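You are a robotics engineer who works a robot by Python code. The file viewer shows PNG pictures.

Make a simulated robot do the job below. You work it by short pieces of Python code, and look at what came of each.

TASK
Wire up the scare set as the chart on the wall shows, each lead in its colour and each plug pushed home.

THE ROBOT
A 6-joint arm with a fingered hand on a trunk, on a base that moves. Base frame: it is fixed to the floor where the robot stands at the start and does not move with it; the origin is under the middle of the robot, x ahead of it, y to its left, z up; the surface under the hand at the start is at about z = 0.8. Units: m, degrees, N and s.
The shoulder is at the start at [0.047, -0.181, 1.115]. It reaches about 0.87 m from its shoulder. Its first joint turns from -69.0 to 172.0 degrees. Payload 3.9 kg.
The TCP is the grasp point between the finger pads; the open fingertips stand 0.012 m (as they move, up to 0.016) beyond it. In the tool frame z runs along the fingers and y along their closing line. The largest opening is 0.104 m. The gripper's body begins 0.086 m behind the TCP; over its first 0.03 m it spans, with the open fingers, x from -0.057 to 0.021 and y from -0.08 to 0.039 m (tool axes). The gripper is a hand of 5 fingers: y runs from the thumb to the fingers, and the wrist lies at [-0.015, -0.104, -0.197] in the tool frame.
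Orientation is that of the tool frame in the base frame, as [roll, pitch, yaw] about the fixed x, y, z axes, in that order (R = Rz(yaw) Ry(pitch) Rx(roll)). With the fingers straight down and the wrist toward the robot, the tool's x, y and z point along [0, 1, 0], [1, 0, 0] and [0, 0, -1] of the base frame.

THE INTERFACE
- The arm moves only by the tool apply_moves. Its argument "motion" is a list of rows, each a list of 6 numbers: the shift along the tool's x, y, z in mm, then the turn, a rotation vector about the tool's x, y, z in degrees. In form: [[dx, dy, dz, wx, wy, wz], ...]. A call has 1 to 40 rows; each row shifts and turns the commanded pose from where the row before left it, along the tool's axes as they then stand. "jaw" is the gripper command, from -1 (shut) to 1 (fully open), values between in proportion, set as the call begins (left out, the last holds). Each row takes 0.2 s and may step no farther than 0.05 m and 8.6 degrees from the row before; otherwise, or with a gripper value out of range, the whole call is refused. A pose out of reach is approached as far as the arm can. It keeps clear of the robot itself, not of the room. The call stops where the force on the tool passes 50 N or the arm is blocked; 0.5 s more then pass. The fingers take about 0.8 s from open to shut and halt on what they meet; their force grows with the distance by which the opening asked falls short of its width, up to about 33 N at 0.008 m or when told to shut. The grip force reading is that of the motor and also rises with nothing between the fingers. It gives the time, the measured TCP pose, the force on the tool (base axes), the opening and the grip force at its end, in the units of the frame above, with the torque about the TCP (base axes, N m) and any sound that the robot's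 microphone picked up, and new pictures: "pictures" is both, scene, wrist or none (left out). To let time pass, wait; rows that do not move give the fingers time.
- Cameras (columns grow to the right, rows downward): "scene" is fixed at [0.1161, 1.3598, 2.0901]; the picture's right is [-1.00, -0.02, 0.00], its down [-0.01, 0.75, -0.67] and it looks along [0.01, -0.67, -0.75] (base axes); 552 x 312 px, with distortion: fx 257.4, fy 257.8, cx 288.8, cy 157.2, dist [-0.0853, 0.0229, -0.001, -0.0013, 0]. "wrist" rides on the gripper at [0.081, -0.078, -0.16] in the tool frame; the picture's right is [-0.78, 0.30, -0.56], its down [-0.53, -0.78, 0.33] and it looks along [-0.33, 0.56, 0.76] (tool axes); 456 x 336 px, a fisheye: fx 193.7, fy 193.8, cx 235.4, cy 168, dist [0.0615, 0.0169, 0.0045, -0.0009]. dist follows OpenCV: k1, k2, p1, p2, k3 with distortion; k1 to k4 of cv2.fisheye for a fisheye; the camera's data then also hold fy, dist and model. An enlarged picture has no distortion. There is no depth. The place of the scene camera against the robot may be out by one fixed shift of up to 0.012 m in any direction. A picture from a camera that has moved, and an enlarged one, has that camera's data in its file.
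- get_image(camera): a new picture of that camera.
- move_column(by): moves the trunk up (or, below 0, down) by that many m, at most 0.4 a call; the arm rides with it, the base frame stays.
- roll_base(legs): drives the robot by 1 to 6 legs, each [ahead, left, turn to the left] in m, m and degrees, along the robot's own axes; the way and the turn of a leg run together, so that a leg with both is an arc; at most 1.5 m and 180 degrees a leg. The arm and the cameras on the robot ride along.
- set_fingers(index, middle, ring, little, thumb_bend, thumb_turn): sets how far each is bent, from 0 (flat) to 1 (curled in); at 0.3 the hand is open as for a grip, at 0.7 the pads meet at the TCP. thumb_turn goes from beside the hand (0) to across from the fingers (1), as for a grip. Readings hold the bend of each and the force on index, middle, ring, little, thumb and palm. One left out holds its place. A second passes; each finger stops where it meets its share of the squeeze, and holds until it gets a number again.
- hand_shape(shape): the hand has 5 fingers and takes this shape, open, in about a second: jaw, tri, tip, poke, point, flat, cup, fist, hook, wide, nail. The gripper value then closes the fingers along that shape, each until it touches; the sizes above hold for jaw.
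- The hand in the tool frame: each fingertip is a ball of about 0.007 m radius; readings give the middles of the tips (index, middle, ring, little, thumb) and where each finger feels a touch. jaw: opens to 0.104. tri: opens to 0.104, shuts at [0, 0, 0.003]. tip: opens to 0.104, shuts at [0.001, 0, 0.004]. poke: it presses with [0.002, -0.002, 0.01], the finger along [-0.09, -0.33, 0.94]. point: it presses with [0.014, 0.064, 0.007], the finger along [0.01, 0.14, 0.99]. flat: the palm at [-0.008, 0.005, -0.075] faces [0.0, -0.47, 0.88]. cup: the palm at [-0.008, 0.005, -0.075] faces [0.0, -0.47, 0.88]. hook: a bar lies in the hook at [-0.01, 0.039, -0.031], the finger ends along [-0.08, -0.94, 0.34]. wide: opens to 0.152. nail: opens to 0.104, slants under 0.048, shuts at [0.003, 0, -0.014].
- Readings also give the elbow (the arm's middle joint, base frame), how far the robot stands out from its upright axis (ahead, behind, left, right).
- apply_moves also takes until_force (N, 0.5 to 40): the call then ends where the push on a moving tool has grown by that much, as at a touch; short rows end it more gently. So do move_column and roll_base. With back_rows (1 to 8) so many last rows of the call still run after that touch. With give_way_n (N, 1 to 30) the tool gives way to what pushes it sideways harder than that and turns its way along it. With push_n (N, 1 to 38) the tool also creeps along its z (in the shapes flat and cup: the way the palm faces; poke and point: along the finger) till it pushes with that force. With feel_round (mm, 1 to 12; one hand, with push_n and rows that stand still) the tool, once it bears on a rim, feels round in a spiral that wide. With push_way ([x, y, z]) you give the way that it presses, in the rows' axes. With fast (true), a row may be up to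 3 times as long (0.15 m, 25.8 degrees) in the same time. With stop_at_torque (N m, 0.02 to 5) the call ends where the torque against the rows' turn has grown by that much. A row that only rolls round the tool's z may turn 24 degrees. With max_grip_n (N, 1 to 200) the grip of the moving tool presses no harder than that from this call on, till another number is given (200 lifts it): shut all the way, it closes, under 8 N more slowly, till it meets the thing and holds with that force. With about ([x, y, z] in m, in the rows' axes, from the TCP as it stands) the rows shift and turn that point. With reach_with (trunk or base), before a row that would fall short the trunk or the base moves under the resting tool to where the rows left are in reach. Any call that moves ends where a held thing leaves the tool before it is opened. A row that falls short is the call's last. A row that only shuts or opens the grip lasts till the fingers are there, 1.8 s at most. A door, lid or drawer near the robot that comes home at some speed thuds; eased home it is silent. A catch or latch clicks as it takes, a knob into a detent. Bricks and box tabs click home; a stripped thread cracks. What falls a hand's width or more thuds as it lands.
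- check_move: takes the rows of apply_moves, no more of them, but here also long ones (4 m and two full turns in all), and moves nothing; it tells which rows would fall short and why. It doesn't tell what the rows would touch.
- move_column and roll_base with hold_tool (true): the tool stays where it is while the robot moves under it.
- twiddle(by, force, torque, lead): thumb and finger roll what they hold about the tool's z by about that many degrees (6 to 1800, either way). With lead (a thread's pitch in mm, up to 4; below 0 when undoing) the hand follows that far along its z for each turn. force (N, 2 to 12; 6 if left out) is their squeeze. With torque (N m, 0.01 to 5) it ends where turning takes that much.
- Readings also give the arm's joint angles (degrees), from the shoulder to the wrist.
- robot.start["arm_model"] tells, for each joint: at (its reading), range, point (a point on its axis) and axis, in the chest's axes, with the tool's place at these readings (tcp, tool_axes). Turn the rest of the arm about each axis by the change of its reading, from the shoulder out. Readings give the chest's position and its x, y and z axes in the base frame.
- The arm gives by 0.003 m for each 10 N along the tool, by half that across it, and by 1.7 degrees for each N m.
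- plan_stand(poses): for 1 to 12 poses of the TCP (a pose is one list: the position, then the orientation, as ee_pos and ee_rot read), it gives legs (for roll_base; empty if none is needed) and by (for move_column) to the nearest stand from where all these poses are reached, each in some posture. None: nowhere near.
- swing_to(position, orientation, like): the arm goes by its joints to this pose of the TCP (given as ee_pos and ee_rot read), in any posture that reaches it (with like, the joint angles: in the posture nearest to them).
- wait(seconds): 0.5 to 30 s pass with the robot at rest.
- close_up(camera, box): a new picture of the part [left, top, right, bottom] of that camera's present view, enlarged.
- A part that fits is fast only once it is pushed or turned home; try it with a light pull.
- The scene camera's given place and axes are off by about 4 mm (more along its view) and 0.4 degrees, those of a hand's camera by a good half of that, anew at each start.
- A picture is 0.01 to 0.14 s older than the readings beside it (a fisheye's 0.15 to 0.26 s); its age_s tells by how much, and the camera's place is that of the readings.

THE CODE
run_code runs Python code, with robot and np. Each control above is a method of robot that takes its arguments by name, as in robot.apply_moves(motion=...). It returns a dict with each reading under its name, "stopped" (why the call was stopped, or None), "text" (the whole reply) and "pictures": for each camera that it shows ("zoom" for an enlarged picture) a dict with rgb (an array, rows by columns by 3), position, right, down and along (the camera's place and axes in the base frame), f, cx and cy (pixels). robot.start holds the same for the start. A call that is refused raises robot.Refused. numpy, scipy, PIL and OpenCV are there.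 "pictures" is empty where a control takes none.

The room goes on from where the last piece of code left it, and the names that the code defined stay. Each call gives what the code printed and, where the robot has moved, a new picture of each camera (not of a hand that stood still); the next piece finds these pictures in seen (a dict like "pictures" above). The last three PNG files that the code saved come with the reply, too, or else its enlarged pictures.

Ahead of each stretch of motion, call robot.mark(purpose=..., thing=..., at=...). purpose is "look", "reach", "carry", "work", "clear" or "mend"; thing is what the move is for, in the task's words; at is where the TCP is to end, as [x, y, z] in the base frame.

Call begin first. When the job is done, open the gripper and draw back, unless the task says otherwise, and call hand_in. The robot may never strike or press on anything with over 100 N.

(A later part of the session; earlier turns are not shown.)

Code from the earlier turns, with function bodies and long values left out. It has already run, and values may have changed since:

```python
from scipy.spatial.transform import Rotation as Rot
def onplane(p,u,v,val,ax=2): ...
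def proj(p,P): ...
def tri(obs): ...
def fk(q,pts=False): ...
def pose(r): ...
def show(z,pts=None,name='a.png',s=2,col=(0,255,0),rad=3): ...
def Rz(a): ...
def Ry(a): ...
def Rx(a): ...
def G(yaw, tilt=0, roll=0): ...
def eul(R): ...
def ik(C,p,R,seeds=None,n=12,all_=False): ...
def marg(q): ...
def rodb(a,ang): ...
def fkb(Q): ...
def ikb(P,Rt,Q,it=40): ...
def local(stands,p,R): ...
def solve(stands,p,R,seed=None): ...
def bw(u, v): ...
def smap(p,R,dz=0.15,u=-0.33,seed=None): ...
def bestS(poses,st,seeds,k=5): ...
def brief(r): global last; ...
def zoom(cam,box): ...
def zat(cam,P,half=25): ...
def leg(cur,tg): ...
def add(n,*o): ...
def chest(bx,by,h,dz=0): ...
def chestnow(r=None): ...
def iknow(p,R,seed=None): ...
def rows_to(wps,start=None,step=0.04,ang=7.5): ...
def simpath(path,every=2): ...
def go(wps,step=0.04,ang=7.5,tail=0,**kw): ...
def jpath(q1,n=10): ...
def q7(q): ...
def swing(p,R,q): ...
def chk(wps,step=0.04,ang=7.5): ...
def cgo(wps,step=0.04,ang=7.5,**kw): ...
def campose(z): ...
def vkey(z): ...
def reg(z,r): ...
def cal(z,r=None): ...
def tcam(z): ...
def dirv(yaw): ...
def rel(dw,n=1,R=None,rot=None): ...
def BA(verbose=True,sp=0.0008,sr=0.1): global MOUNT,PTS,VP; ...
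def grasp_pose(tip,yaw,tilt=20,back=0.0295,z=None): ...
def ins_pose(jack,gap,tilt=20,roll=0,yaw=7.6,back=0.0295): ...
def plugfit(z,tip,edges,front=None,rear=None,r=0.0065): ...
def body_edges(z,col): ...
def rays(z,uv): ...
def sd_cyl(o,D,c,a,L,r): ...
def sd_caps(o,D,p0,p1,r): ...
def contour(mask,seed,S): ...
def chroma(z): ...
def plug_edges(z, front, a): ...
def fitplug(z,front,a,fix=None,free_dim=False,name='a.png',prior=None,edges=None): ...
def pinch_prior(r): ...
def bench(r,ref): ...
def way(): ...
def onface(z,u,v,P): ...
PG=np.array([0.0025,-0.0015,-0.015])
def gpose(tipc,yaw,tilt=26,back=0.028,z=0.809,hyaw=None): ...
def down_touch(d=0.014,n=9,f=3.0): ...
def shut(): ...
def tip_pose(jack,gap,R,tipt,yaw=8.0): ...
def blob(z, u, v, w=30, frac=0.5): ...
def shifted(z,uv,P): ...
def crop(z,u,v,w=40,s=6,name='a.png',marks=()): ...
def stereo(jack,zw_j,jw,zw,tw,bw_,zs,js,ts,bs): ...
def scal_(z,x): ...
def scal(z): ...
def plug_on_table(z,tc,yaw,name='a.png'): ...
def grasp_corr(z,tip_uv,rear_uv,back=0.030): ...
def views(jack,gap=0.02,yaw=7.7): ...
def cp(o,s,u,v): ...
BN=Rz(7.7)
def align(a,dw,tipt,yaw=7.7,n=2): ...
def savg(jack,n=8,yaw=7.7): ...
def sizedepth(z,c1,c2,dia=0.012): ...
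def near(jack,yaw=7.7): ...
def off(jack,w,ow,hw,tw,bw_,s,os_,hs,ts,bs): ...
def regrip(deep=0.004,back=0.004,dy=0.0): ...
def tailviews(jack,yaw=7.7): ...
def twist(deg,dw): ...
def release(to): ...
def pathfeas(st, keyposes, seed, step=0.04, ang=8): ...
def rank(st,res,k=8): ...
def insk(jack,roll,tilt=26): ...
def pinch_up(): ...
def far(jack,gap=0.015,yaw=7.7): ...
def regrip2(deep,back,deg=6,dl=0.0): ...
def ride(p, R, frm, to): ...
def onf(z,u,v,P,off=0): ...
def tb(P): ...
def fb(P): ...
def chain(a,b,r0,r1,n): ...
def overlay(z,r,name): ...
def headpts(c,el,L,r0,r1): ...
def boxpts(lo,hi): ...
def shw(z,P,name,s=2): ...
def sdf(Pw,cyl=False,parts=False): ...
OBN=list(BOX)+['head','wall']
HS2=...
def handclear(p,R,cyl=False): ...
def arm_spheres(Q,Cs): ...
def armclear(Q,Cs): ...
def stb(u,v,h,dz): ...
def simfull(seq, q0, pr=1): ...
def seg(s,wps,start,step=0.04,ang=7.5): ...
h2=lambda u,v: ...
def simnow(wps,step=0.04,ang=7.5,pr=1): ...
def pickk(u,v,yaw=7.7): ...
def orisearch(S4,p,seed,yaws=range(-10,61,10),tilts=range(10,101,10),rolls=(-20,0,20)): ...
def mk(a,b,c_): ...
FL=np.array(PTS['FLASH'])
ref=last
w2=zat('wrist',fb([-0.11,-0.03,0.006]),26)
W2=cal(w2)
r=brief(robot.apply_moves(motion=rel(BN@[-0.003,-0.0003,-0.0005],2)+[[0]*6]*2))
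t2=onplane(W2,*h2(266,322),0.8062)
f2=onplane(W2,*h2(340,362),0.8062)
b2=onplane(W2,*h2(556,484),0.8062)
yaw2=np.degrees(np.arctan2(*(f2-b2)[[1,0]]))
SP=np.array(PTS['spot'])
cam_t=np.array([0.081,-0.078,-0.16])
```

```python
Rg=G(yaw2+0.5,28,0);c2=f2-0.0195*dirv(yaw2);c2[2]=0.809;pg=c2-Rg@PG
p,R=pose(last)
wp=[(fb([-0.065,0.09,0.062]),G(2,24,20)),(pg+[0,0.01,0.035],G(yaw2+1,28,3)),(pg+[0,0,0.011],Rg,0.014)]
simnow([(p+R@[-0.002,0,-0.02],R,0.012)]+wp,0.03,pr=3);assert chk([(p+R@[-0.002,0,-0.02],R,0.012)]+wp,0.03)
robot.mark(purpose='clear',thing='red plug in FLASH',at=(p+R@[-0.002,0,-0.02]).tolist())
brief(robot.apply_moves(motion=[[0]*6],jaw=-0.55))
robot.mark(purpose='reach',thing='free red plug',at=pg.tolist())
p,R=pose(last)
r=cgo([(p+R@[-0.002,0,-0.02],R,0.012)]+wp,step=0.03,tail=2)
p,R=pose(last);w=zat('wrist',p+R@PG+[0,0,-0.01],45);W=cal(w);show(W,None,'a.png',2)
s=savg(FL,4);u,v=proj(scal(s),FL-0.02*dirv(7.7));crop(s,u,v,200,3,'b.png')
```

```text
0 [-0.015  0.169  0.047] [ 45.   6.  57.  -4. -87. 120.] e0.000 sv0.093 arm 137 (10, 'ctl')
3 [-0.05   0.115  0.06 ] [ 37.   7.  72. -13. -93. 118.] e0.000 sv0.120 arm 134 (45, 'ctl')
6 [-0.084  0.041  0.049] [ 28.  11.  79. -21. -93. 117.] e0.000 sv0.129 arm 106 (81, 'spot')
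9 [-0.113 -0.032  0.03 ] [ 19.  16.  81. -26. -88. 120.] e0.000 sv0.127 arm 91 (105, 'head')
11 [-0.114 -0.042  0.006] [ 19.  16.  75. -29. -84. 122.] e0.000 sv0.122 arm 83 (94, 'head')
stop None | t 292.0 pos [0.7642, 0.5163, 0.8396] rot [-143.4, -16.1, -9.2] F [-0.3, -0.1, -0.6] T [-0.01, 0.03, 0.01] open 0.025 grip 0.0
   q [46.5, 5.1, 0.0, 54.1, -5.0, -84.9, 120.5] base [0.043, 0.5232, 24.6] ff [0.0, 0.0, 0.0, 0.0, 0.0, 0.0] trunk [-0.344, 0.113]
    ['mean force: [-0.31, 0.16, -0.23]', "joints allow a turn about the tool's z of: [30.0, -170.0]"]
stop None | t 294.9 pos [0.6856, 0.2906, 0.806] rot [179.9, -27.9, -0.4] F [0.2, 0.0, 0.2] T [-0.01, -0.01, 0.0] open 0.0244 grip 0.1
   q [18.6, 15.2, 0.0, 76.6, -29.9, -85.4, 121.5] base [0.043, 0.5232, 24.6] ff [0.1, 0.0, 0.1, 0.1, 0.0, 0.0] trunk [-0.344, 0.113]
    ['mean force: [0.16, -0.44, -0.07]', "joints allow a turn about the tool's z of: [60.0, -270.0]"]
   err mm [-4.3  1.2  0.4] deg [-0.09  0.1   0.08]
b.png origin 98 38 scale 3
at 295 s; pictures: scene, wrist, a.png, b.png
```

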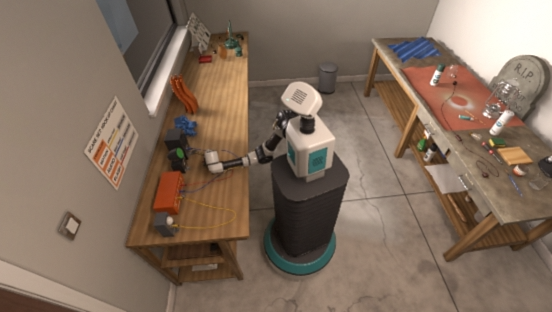

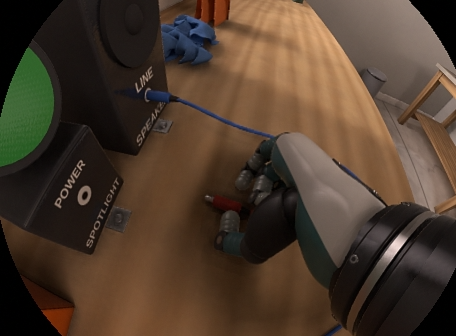

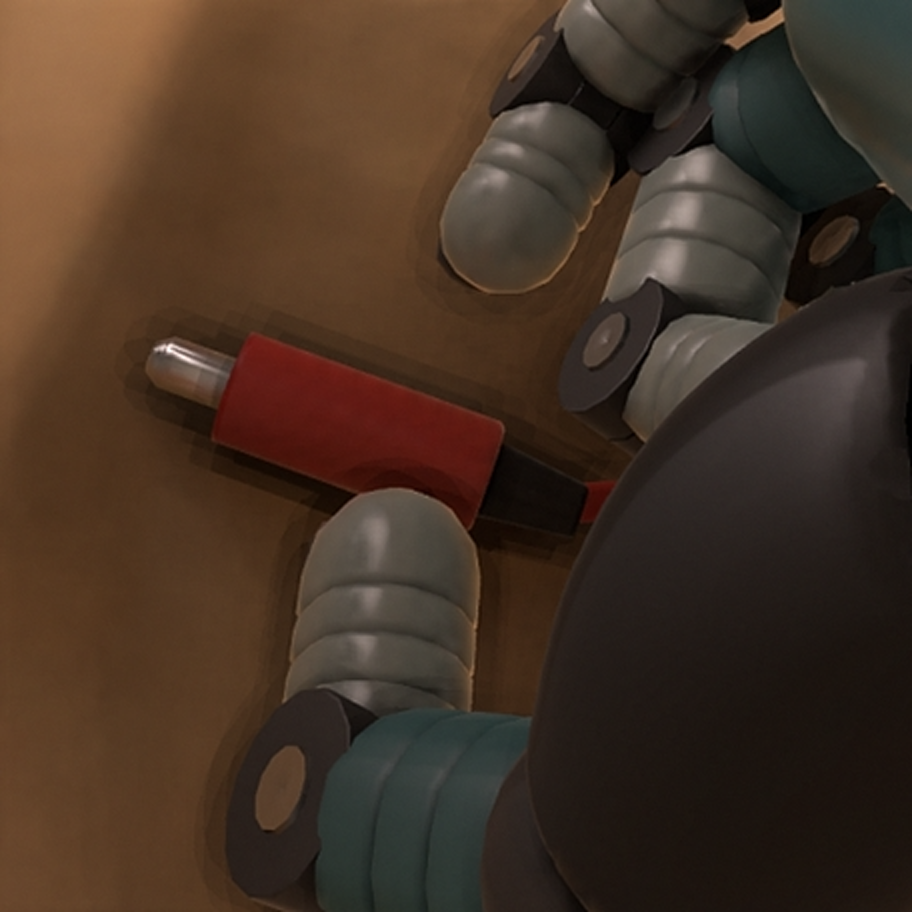

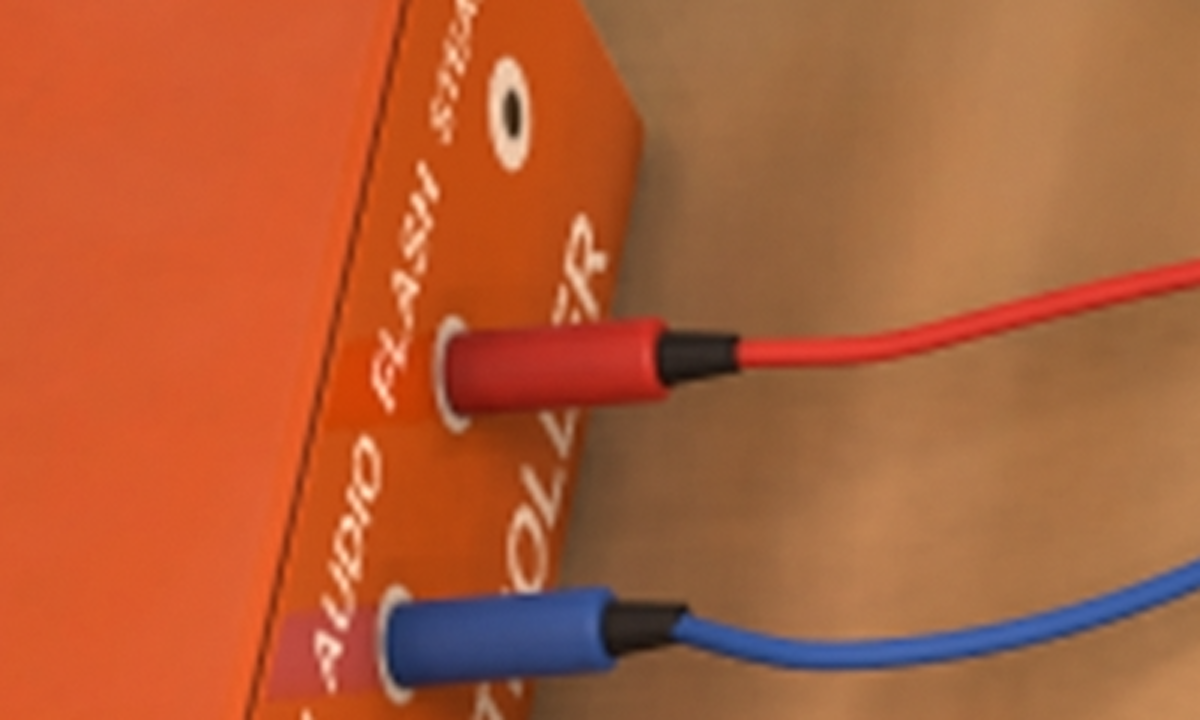

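```python
t=onplane(W,*h2(148,362),0.8062);f=onplane(W,*h2(230,388),0.8062);b=onplane(W,*h2(488,474),0.8062)
yaw=np.degrees(np.arctan2(*(f-b)[[1,0]]));print(tb(t),tb(f),tb(b),yaw,np.linalg.norm(t-f),np.linalg.norm(f-b))
c_,M_=MOUNT[:2];Rw=np.array([W['right'],W['down'],W['along']]).T@M_.T;pw=W['position']-Rw@c_
d=f-0.019*dirv(yaw)-(pw+Rw@PG);d[2]=0;print(BN.T@d*1000)
assert np.linalg.norm(d)<0.007
rows=[[*map(float,R.T@(d+[0,0,-0.003])*1000),0,-1.5,0]]
print((R@Rot.from_rotvec([0,-1.5,0],degrees=True).as_matrix())[:,0],R[:,0])
```

```text
[-0.0921 -0.0421  0.0062] [-0.101  -0.0411  0.0062] [-0.1288 -0.0375  0.0062] 0.35918600118114646 0.008952548038663532 0.02804188198585605
[ 2.9922 -0.441   0.    ]
[ 0.8957 -0.0063  0.4446] [ 0.8837 -0.0062  0.4679]
at 295 s; pictures: none, as the robot has not moved
```

```python
r=brief(robot.apply_moves(motion=rows+rel([0,0,-0.012],8),until_force=3));print(r['fingertips'],r['touch'])
p,R=pose(last);print(tb(p+R@PG))
TIPr=np.array([0.0265,-0.005,-0.0015])
Ri=G(6,24,52);pi_=tip_pose(SP,0.014,Ri,TIPr,7.7)
wp=[(p+[0,0,0.016],R,0.006),(tip_pose(SP,0.035,G(5,25,35),TIPr,7.7)+BN@[0,-0.008,-0.004],G(5,25,35),0.02),(pi_,Ri,0.012)]
simnow(wp+[(tip_pose(SP,-0.018,G(4,22,52),TIPr,7.7),G(4,22,52))],pr=2);print(chk(wp+[(tip_pose(SP,-0.018,G(4,22,52),TIPr,7.7),G(4,22,52))]))
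w=zat('wrist',p+R@PG,45);W=cal(w);show(W,None,'a.png',2)
```

```text
stop stopped in row 9: the force on the tool changed by as much as was asked; the commanded pose now lies on the row's line, as far along as the tool got | t 297.7 pos [0.6898, 0.2896, 0.7941] rot [180.0, -26.8, -0.5] F [0.5, -0.5, 1.5] T [0.02, 0.05, 0.01] open 0.0248 grip 0.1
   q [19.8, 15.1, 0.0, 73.2, -29.7, -84.0, 121.7] base [0.043, 0.5232, 24.6] ff [0.0, 0.1, 0.1, 0.0, 1.0, 0.0] trunk [-0.344, 0.113]
    ['touch: [-, -, -, -, [-0.0021, -0.022, -0.0072]]', "joints allow a turn about the tool's z of: [60.0, -270.0]"]
[[0.0013, 0.0195, -0.014], [-0.0094, -0.0036, -0.0474], [-0.0251, -0.007, -0.0551], [-0.0354, -0.0076, -0.0616], [0.0018, -0.02, -0.0155]] [None, None, None, None, [-0.0021, -0.022, -0.0072]]
[-0.1187 -0.0394  0.0086]
0 [-0.114 -0.042 -0.001] [ 20.  15.  73. -29. -84. 122.] e0.000 sv0.119 arm 81 (88, 'head')
2 [-0.114 -0.042  0.01 ] [ 20.  16.  75. -29. -85. 121.] e0.000 sv0.121 arm 88 (91, 'head')
4 [-0.092 -0.026  0.02 ] [ 23.  20.  77. -11. -86. 118.] e0.000 sv0.120 arm 103 (82, 'head')
6 [-0.07  -0.011  0.029] [ 26.  25.  77.   8. -85. 118.] e0.000 sv0.113 arm 123 (65, 'spot')
8 [-0.051 -0.     0.036] [ 29.  29.  73.  24. -82. 116.] e0.000 sv0.100 arm 117 (46, 'spk')
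10 [-0.037  0.007  0.04 ] [ 33.  32.  66.  38. -79. 113.] e0.000 sv0.083 arm 97 (25, 'spk')
11 [-0.006  0.007  0.04 ] [ 44.  29.  49.  33. -77. 107.] e0.000 sv0.057 arm 65 (1, 'spot')
True
at 298 s; pictures: scene, wrist, a.png
```

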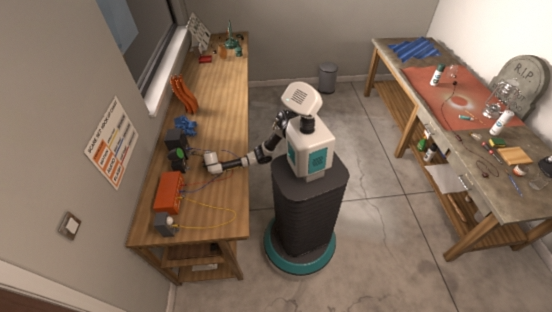

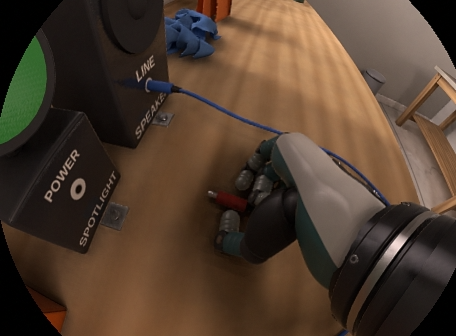

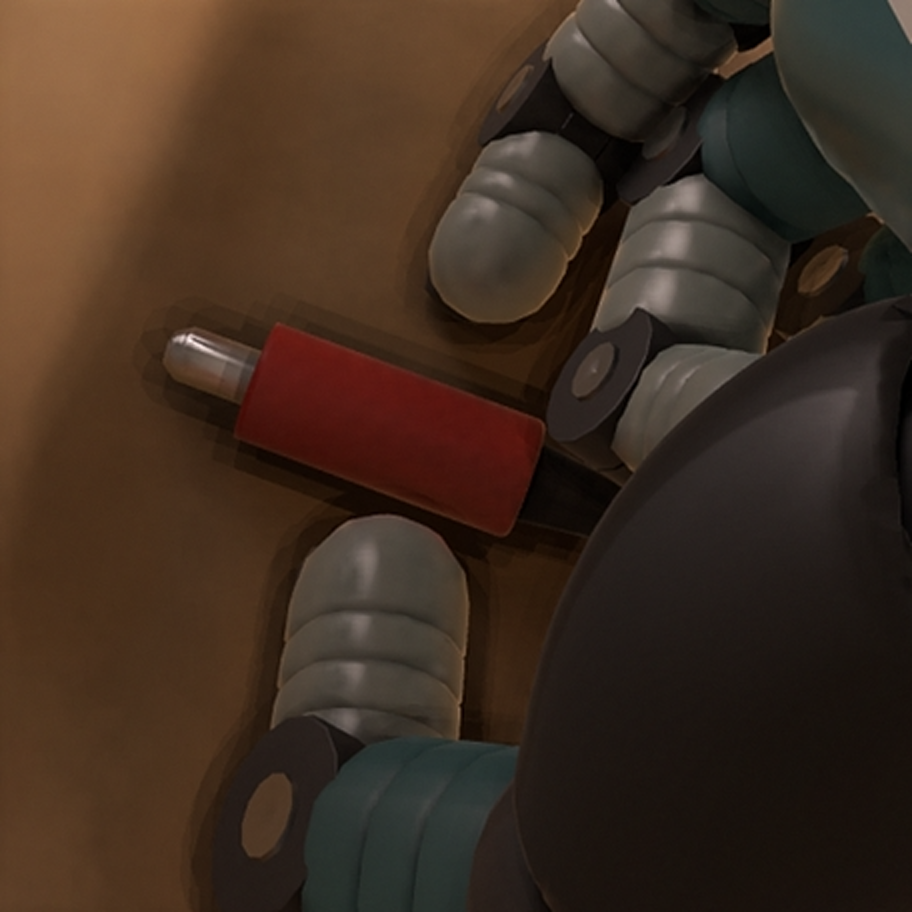

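```python
p,R=pose(last);dn=(R.T@np.array([0,0,-1.])).tolist();ax=R.T@dirv(0)
r=brief(robot.apply_moves(motion=[[0,0,0,*map(float,ax*3)],[0]*6],about=[0.002,-0.002,-0.015],jaw=-1,max_grip_n=5,push_n=4,push_way=dn));print(r['fingertips'])
assert r['opening']>0.004
r=brief(robot.apply_moves(motion=[[0]*6]*2,jaw=-1,max_grip_n=20,push_n=5,push_way=dn));print(r['fingertips'])
assert r['opening']>0.003
robot.mark(purpose='carry',thing='red plug to the spotlight POWER jack',at=pi_.tolist())
p,R=pose(last);wp[0]=(p+[0,0,0.016],R,0.006)
r=go(wp,tail=3);print(r['fingertips'])
U1,U2,jw,js=far(SP)
p,R=pose(last);w=zat('wrist',p+R@PG+0.014*dirv(7.7),45);W=cal(w);show(W,None,'c.png',2)
```

```text
stop None | t 298.6 pos [0.6897, 0.2896, 0.7942] rot [-176.6, -26.4, -2.1] F [-0.7, -1.4, 2.3] T [0.0, 0.0, 0.01] open 0.0103 grip 3.2
   q [19.4, 16.2, 0.0, 74.7, -25.9, -84.5, 121.6] base [0.043, 0.5232, 24.6] ff [3.5, 0.0, 0.1, 0.1, 1.2, 0.1] trunk [-0.344, 0.113]
    ['touch: [[-0.0003, 0.0108, -0.0088], -, -, -, [0.0012, -0.0074, -0.0127]]', "joints allow a turn about the tool's z of: [60.0, -270.0]"]
[[0.0025, 0.0101, -0.014], [-0.0094, -0.0036, -0.0474], [-0.0251, -0.007, -0.0551], [-0.0354, -0.0076, -0.0616], [0.0012, -0.014, -0.0147]]
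stop None | t 299.6 pos [0.6913, 0.2897, 0.7946] rot [-176.8, -26.6, -2.0] F [0.4, -1.1, 4.5] T [-0.03, 0.04, 0.0] open 0.0064 grip 19.7
   q [19.5, 16.1, 0.0, 74.6, -26.0, -84.3, 121.7] base [0.043, 0.5232, 24.6] ff [19.2, 0.0, 0.1, 0.0, 16.0, 0.0] trunk [-0.344, 0.113]
    ['mean force: [0.58, -0.36, 3.64]', 'touch: [[0.0035, 0.0065, -0.0106], -, -, -, [0.0036, -0.0072, -0.0137]]', "joints allow a turn about the tool's z of: [60.0, -270.0]"]
[[0.0045, 0.0086, -0.0149], [-0.0094, -0.0026, -0.0539], [-0.0247, -0.0071, -0.0618], [-0.0358, -0.0069, -0.0676], [0.0022, -0.0116, -0.0169]]
stop None | t 302.5 pos [0.7589, 0.3469, 0.8375] rot [-125.3, -14.5, -13.7] F [0.0, 0.0, 0.7] T [0.0, 0.03, 0.01] open 0.0052 grip 9.0
   q [31.2, 32.5, 0.0, 68.5, 38.0, -79.9, 114.4] base [0.043, 0.5232, 24.6] ff [8.0, 0.0, 0.1, 0.0, 7.9, 0.0] trunk [-0.344, 0.113]
    ['mean force: [0.37, 0.03, -0.11]', 'touch: [[0.0035, 0.0038, -0.0117], -, -, -, [0.0018, -0.0074, -0.0126]]', "joints allow a turn about the tool's z of: [30.0, -80.0]"]
   err mm [-0.6 -1.3 -2. ] deg [ 0.2  -0.05 -0.31]
[[0.0049, 0.0079, -0.0134], [-0.009, -0.0019, -0.0586], [-0.0248, -0.0043, -0.066], [-0.0371, -0.0054, -0.071], [0.0024, -0.0122, -0.0147]]
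a.png origin 86 139 scale 4
b.png origin 234 105 scale 6
[117.9321 185.6199] [254.761  164.9155]
at 303 s; pictures: scene, wrist, a.png, b.png, c.png
```

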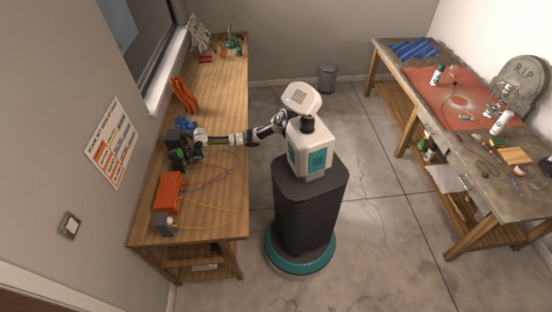

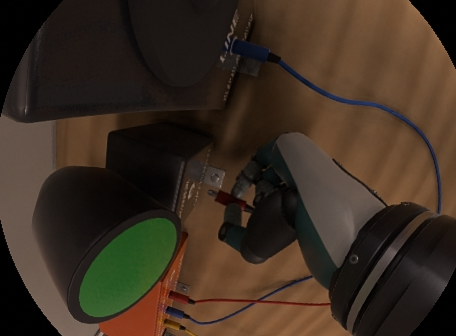

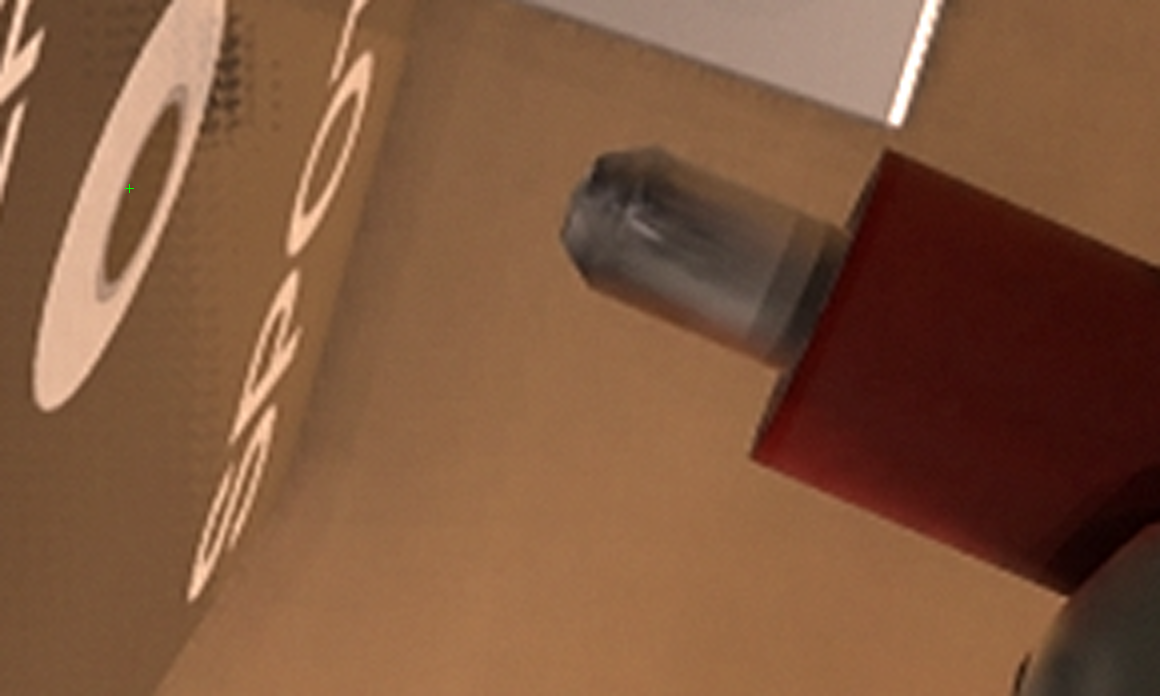

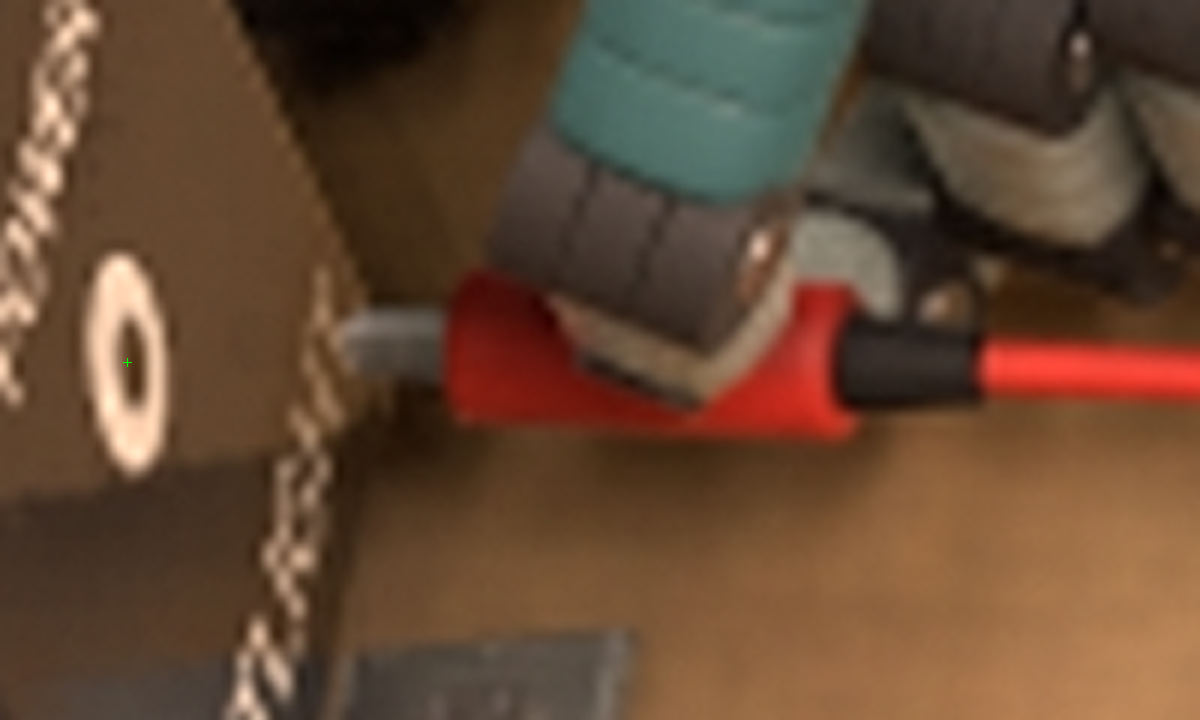

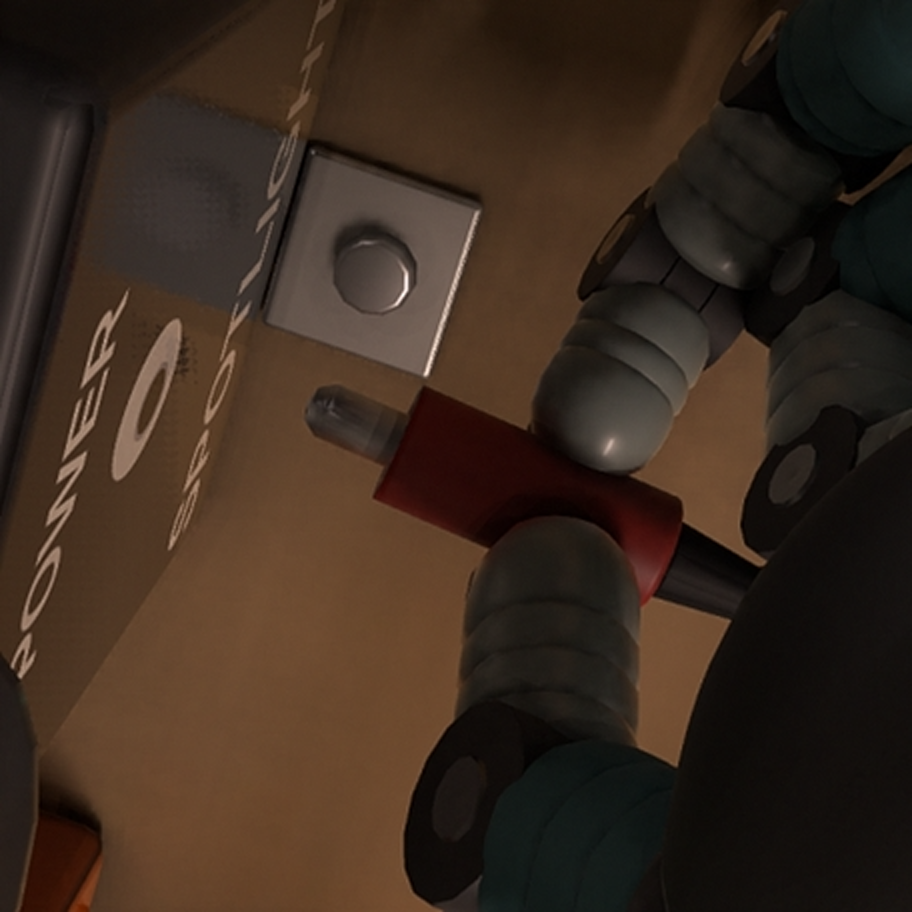

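```python
oa,ob=(86,139),(234,105)
Jk,T,a=stereo(SP,U1,cp(oa,4,143,193),U1,cp(oa,4,572,198),cp(oa,4,819,302),scal(U2),cp(ob,6,132,362),cp(ob,6,337,340),cp(ob,6,980,367))
Jk,T,a=stereo(SP,U1,cp(oa,4,143,193),w,h2(309,404),h2(750,592),scal(U2),cp(ob,6,132,362),cp(ob,6,337,340),cp(ob,6,980,367))
p,R=pose(last);tt=R.T@(T-p)
ax=np.cross(a,dirv(7.7));Rn=Rot.from_rotvec(ax).as_matrix()@R
for gap in(0.003,-0.0095):
    pn=tip_pose(SP,gap,Rn,tt,7.7);sub=HS2[HS2[:,2]<-0.05];d=sdf(sub[:,:3]@Rn.T+pn,False,True)-sub[:,3:4];i,j=np.unravel_index(d.argmin(),d.shape)
    print(gap,tb(pn+Rn@cam_t).round(3),handclear(pn,Rn),int(d.min()*1000),OBN[j],sub[i,:3],(d.min(0)*1000).round(0))
```

```text
jack-tip (bench, mm) [13.71  3.44  3.25] res [0.0002, 0.0002] axis yaw,pitch 1.4 3.8
tip in tool [ 0.0281 -0.0018 -0.0024] axis in tool [ 0.9496 -0.006   0.3134]
jack-tip (bench, mm) [13.79  3.4   3.21] res [0.0003, 0.0003] axis yaw,pitch 1.2 3.6
tip in tool [ 0.028  -0.0018 -0.0024] axis in tool [ 0.9497 -0.0012  0.3132]
0.003 [-0.002 -0.085  0.213] (15, 'spk', [0.086, -0.086, -0.171]) 14 spk [ 0.086 -0.086 -0.171] [ 34.  15. 101. 403.  19. 239.]
-0.0095 [ 0.011 -0.085  0.213] (7, 'head', [0.002, -0.04, -0.066]) 7 head [ 0.002 -0.04  -0.066] [ 23.  15.  97. 401.   7. 226.]
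at 303 s; pictures: none, as the robot has not moved
```

```python
robot.mark(purpose='carry',thing='red plug to the spotlight POWER jack',at=(p+BN@[0.0055,0.0034,0.0032]).tolist())
tipt=[0.028,-0.0018,-0.0024]
wv=np.degrees(R.T@ax);s_=R.T@(BN@[0.0053,0.0034,0.0032])*1000
r=brief(robot.apply_moves(motion=[[*map(float,s_/2),*map(float,wv/2)]]*2+[[0]*6]*3,about=tipt));print(r['fingertips'])
V1=zat('wrist',SP-0.014*dirv(7.7),30);V2=savg(SP,8)
u,v=proj(cal(V1),SP);crop(V1,u+130,v+20,185,3,'a.png',[(u,v)])
u,v=proj(scal(V2),SP);crop(V2,u+65,v,85,7,'b.png')
```

```text
stop None | t 304.2 pos [0.7633, 0.3494, 0.842] rot [-126.7, -10.8, -7.0] F [0.2, 0.3, -0.2] T [-0.02, 0.02, 0.01] open 0.0052 grip 8.5
   q [39.0, 31.5, 0.0, 58.9, 37.8, -84.6, 104.6] base [0.043, 0.5232, 24.6] ff [7.7, 0.1, 0.0, 0.0, 7.5, 0.0] trunk [-0.344, 0.113]
    ['mean force: [0.01, -0.15, -0.24]', 'touch: [[0.0032, 0.0044, -0.0122], -, -, -, [0.002, -0.0076, -0.0131]]', "joints allow a turn about the tool's z of: [20.0, -80.0]"]
[[0.0049, 0.0079, -0.0134], [-0.009, -0.0019, -0.0586], [-0.0248, -0.0043, -0.066], [-0.0371, -0.0054, -0.071], [0.0024, -0.0122, -0.0147]]
a.png origin 56 105 scale 3
b.png origin 234 114 scale 7
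at 304 s; pictures: scene, wrist, a.png, b.png
```

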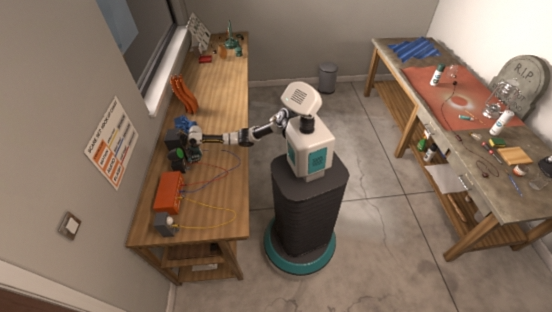

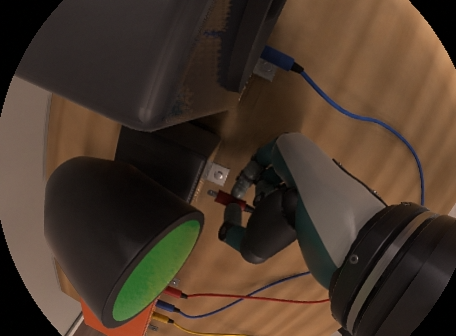

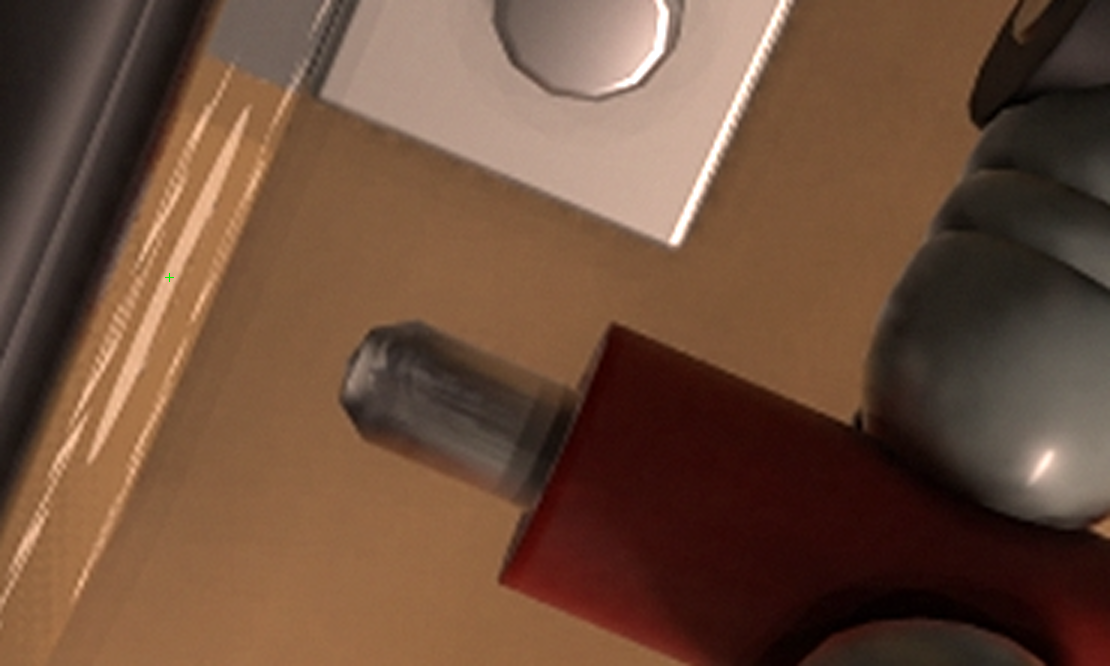

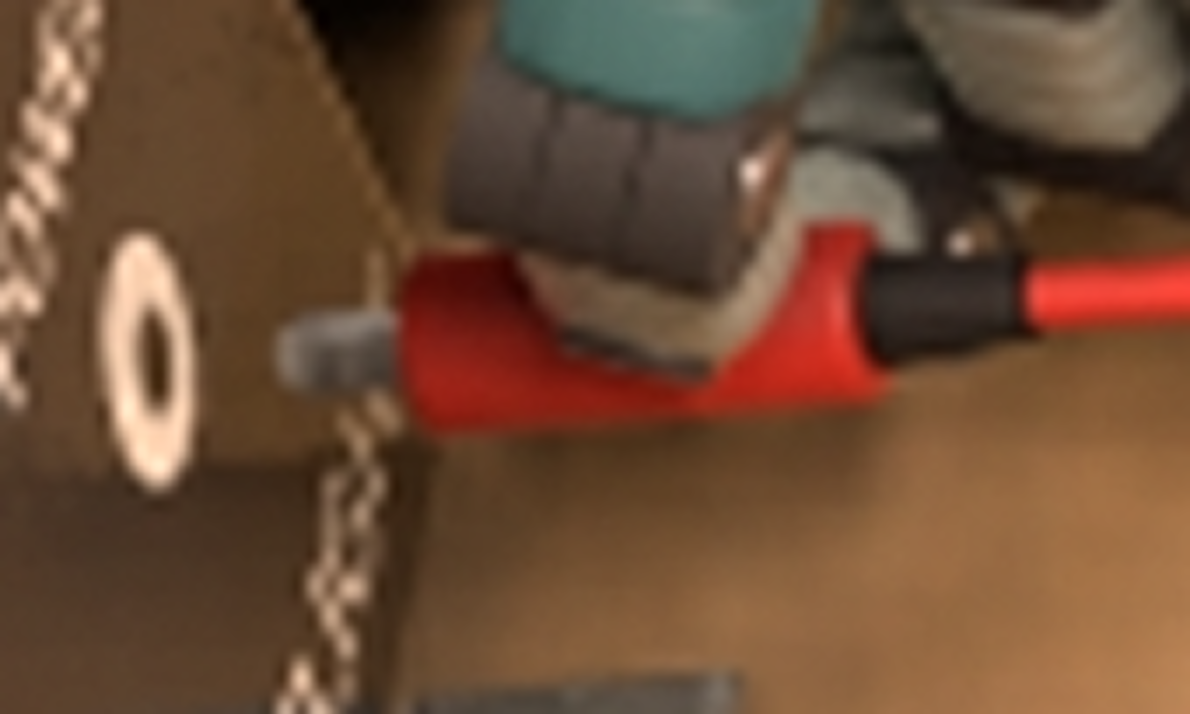

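```python
oa,ob=(56,105),(234,114)
Jk,T,a=stereo(SP,V1,cp(oa,3,168.5,285),V1,cp(oa,3,347,367),cp(oa,3,557,452),scal(V2),cp(ob,7,149,362),cp(ob,7,274,356),cp(ob,7,1027,296))
e=BN.T@(Jk-T)
assert abs(e[1])<0.0012 and abs(e[2])<0.0012
ref=last
robot.mark(purpose='work',thing='red plug into the spotlight POWER jack',at=(pose(last)[0]+BN@[e[0]+0.0095,0,0]).tolist())
r=brief(robot.apply_moves(motion=rel(BN@[e[0]-0.003,e[1],e[2]],2)+rel(BN@[0.012,0,0],10),until_force=6));print(bench(r,ref),r['fingertips'])
r=brief(robot.wait(seconds=0.5))
w,s=tailviews(SP)
```

```text
jack-tip (bench, mm) [ 7.99 -0.34 -0.  ] res [0.0001, 0.0001] axis yaw,pitch 8.2 0.8
tip in tool [ 0.0282 -0.0022 -0.0029] axis in tool [ 0.95   -0.0218  0.3116]
stop stopped in row 12: the force on the tool changed by as much as was asked; the commanded pose now lies on the row's line, as far along as the tool got | t 307.2 pos [0.7766, 0.3507, 0.8411] rot [-126.7, -10.9, -7.0] F [-0.9, 0.0, 0.3] T [-0.01, 0.0, -0.02] open 0.0043 grip 19.5
   q [43.6, 30.2, 0.0, 51.5, 35.7, -82.5, 101.6] base [0.043, 0.5232, 24.6] ff [17.9, 0.0, 0.0, 0.0, 17.3, 0.0] trunk [-0.344, 0.113]
    ['touch: [[0.0045, 0.0044, -0.0092], -, -, -, [0.0024, -0.0063, -0.0097]]', "joints allow a turn about the tool's z of: [10.0, -80.0]"]
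(array([13.4, -0.5, -0.9]), array([-0.9,  0.1,  0.3])) [[0.0052, 0.0082, -0.0128], [-0.009, -0.0019, -0.0586], [-0.0248, -0.0043, -0.066], [-0.0371, -0.0054, -0.071], [0.0009, -0.0107, -0.015]]
stop None | t 307.7 pos [0.7751, 0.3511, 0.8409] rot [-126.7, -10.8, -6.5] F [-0.1, 1.1, 0.4] T [0.0, -0.01, 0.0] open 0.0047 grip 9.1
   q [43.8, 30.2, 0.0, 51.5, 35.8, -82.8, 101.1] base [0.043, 0.5232, 24.6] ff [9.3, 0.0, 0.0, 0.0, 9.2, 0.0] trunk [-0.344, 0.113]
    ['mean force: [-0.55, -0.03, -0.08]', 'touch: [[0.0034, 0.0044, -0.0115], -, -, -, [0.0021, -0.0073, -0.0113]]']
b.png origin 214 107 scale 7
at 308 s; pictures: scene, wrist, a.png, b.png
```

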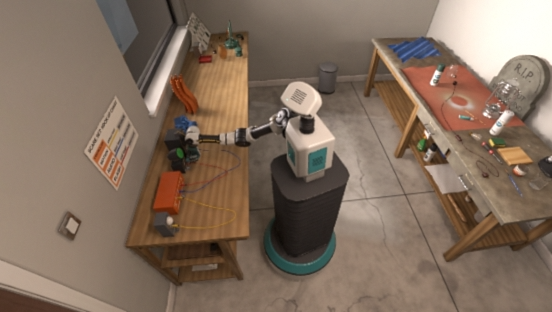

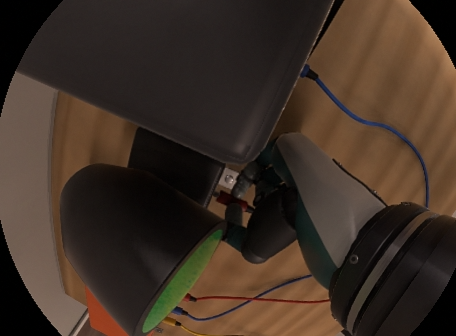

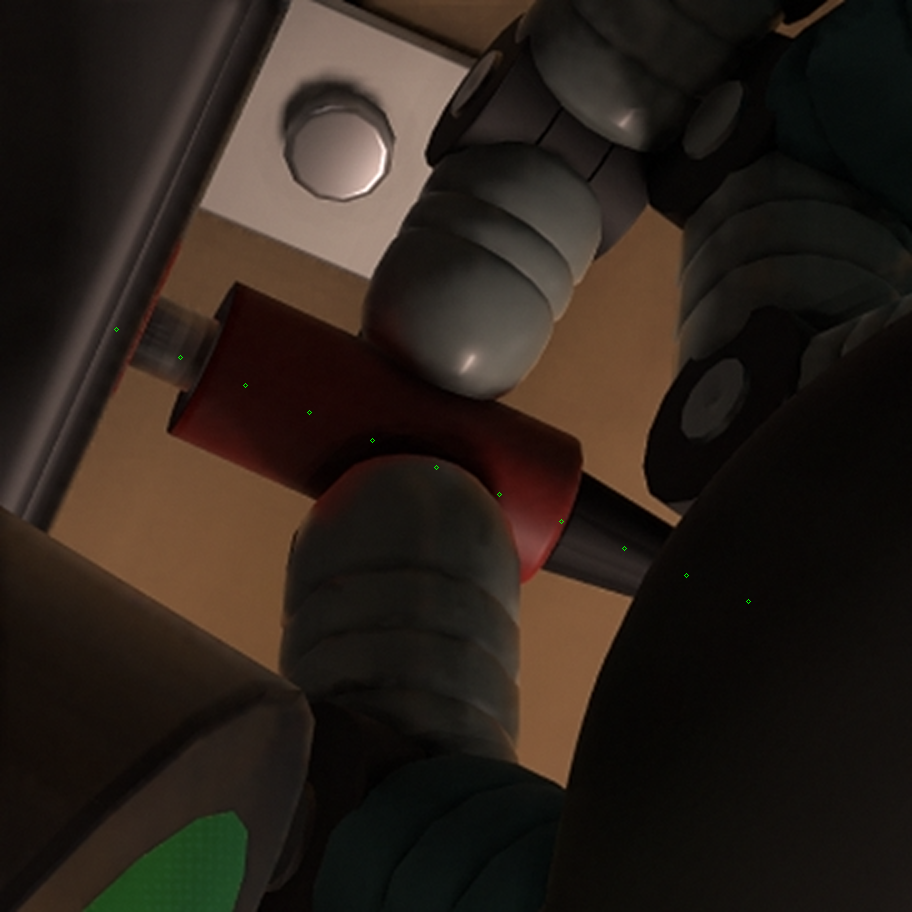

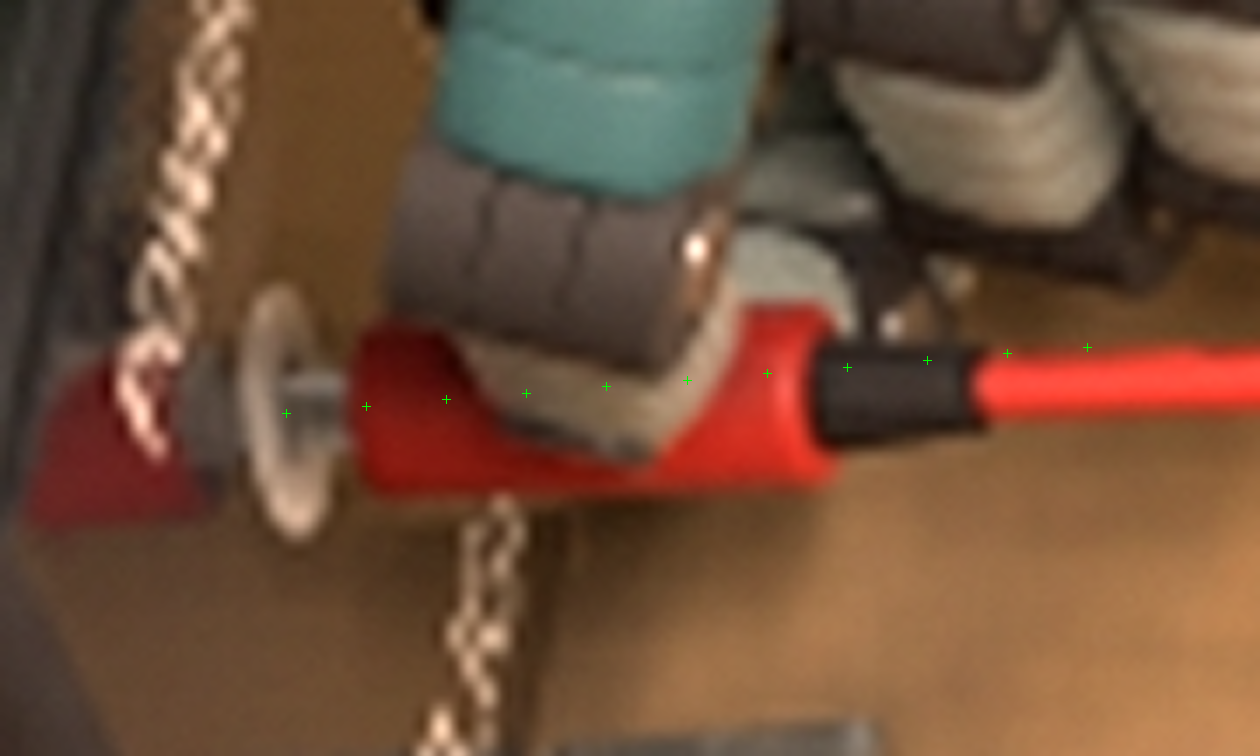

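```python
ref=last
r=brief(robot.apply_moves(motion=rel(BN@[0.002,-0.0005,0.0012],2)+rel(BN@[0.0055,0.0002,0.0005],4),until_force=14));print(bench(r,ref),r['fingertips'])
w,s=tailviews(SP)
```

```text
stop None | t 309.4 pos [0.7792, 0.3526, 0.8421] rot [-126.7, -10.6, -6.5] F [-8.9, -2.0, -0.5] T [0.01, -0.07, -0.1] open 0.0053 grip 19.9
   q [45.7, 29.8, 0.0, 48.3, 35.0, -82.1, 100.0] base [0.0429, 0.5232, 24.6] ff [17.3, 0.0, 0.1, 0.1, 17.5, 0.0] trunk [-0.344, 0.113]
    ['touch: [[0.0038, 0.0044, -0.0102], -, -, -, [0.0025, -0.007, -0.011]]', "joints allow a turn about the tool's z of: [10.0, -80.0]"]
(array([4.3, 0.9, 1.2]), array([-9.1, -0.8, -0.5])) [[0.0035, 0.0098, -0.0141], [-0.009, -0.0019, -0.0586], [-0.0248, -0.0043, -0.066], [-0.0374, -0.0058, -0.0705], [0.0014, -0.0116, -0.0162]]
b.png origin 214 107 scale 7
at 309 s; pictures: scene, wrist, a.png, b.png
```

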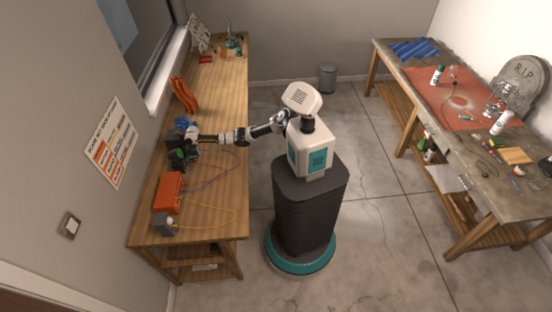

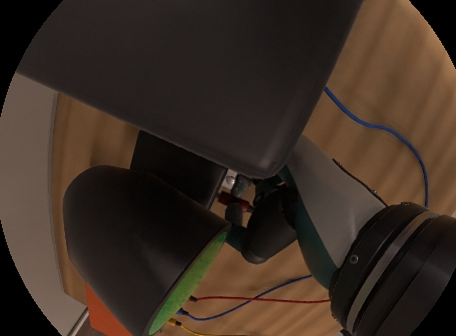

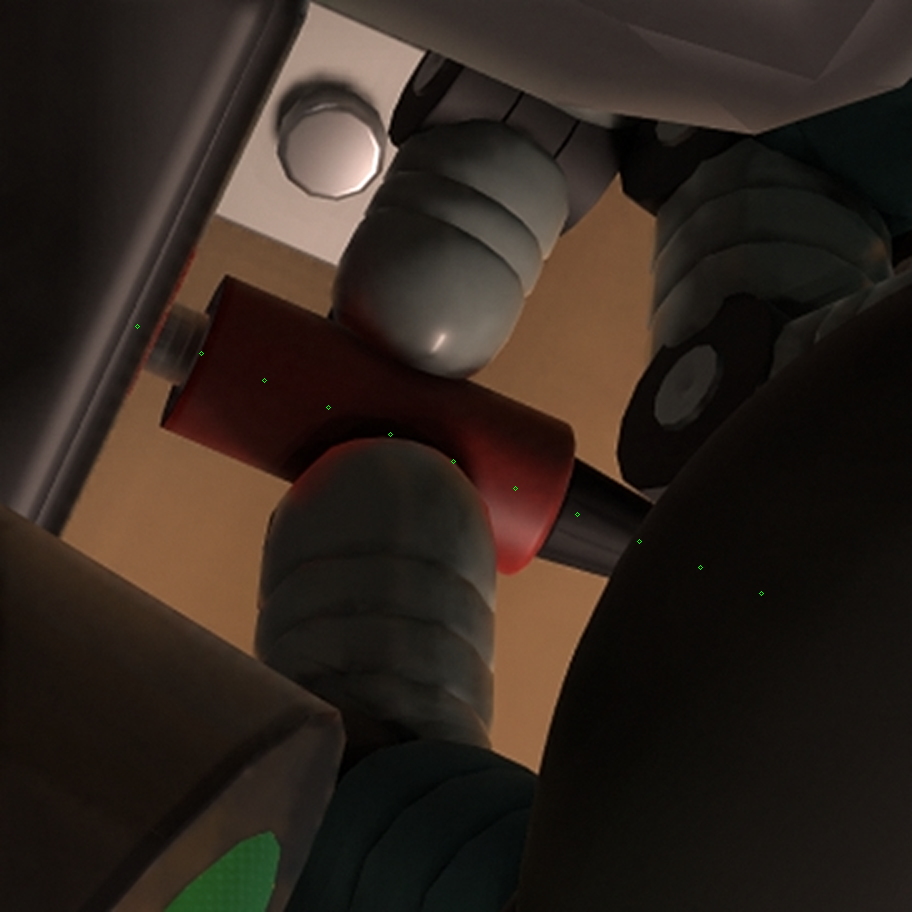

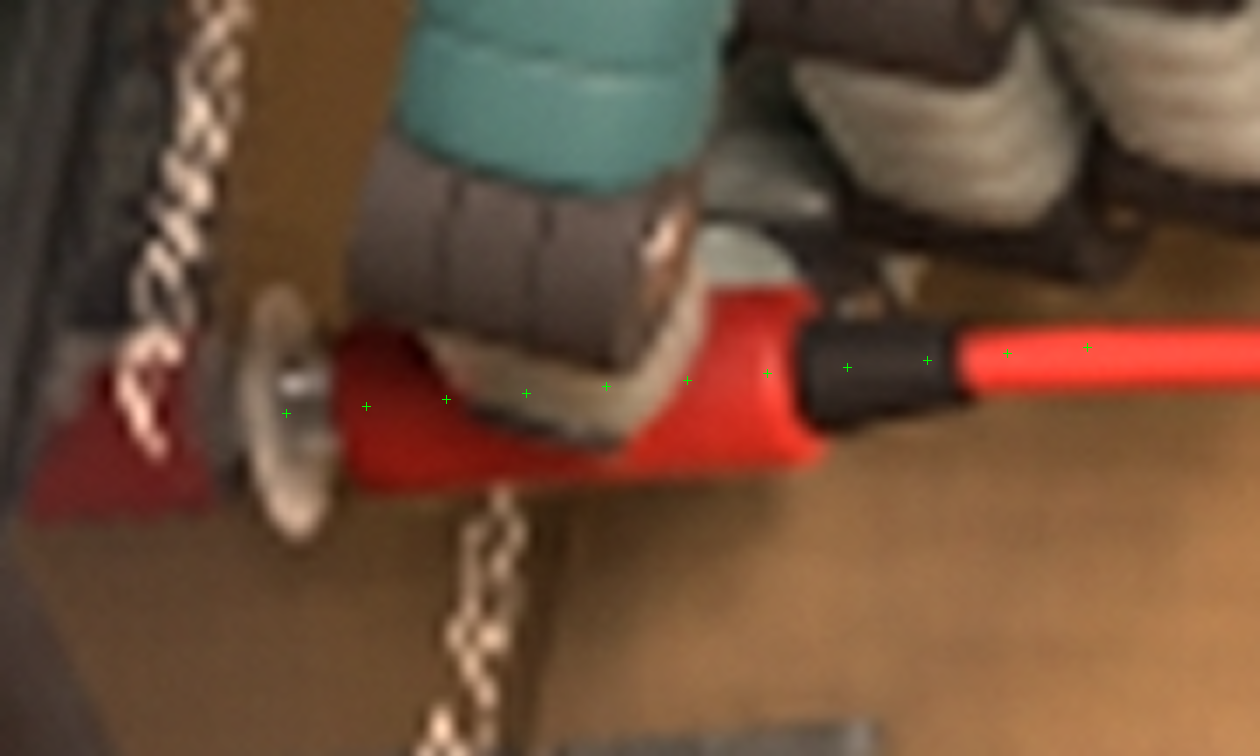

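```python
ref=last
r=brief(robot.apply_moves(motion=rel(BN@[0.009,0.0,0.0004],6),until_force=15));print(bench(r,ref),r['fingertips'])
w,s=tailviews(SP)
```

```text
stop None | t 311.1 pos [0.7844, 0.3511, 0.8422] rot [-126.7, -10.3, -6.6] F [-16.9, -0.5, -0.5] T [-0.03, -0.07, -0.13] open 0.0051 grip 20.2
   q [49.5, 29.1, 0.0, 42.1, 33.5, -80.5, 97.7] base [0.0429, 0.5232, 24.6] ff [18.1, 0.0, 0.0, 0.0, 19.1, 0.0] trunk [-0.344, 0.113]
    ['touch: [[0.0023, 0.0035, -0.0108], -, -, -, [0.0004, -0.0074, -0.0108]]', "joints allow a turn about the tool's z of: [0.0, -80.0]", 'heard: snap']
(array([ 5. , -2.2,  0.1]), array([-16.8,   1.8,  -0.5])) [[0.0035, 0.0098, -0.0141], [-0.009, -0.0019, -0.0586], [-0.0248, -0.0043, -0.066], [-0.0374, -0.0058, -0.0705], [0.0014, -0.0107, -0.0159]]
b.png origin 214 107 scale 7
at 311 s; pictures: scene, wrist, a.png, b.png
```

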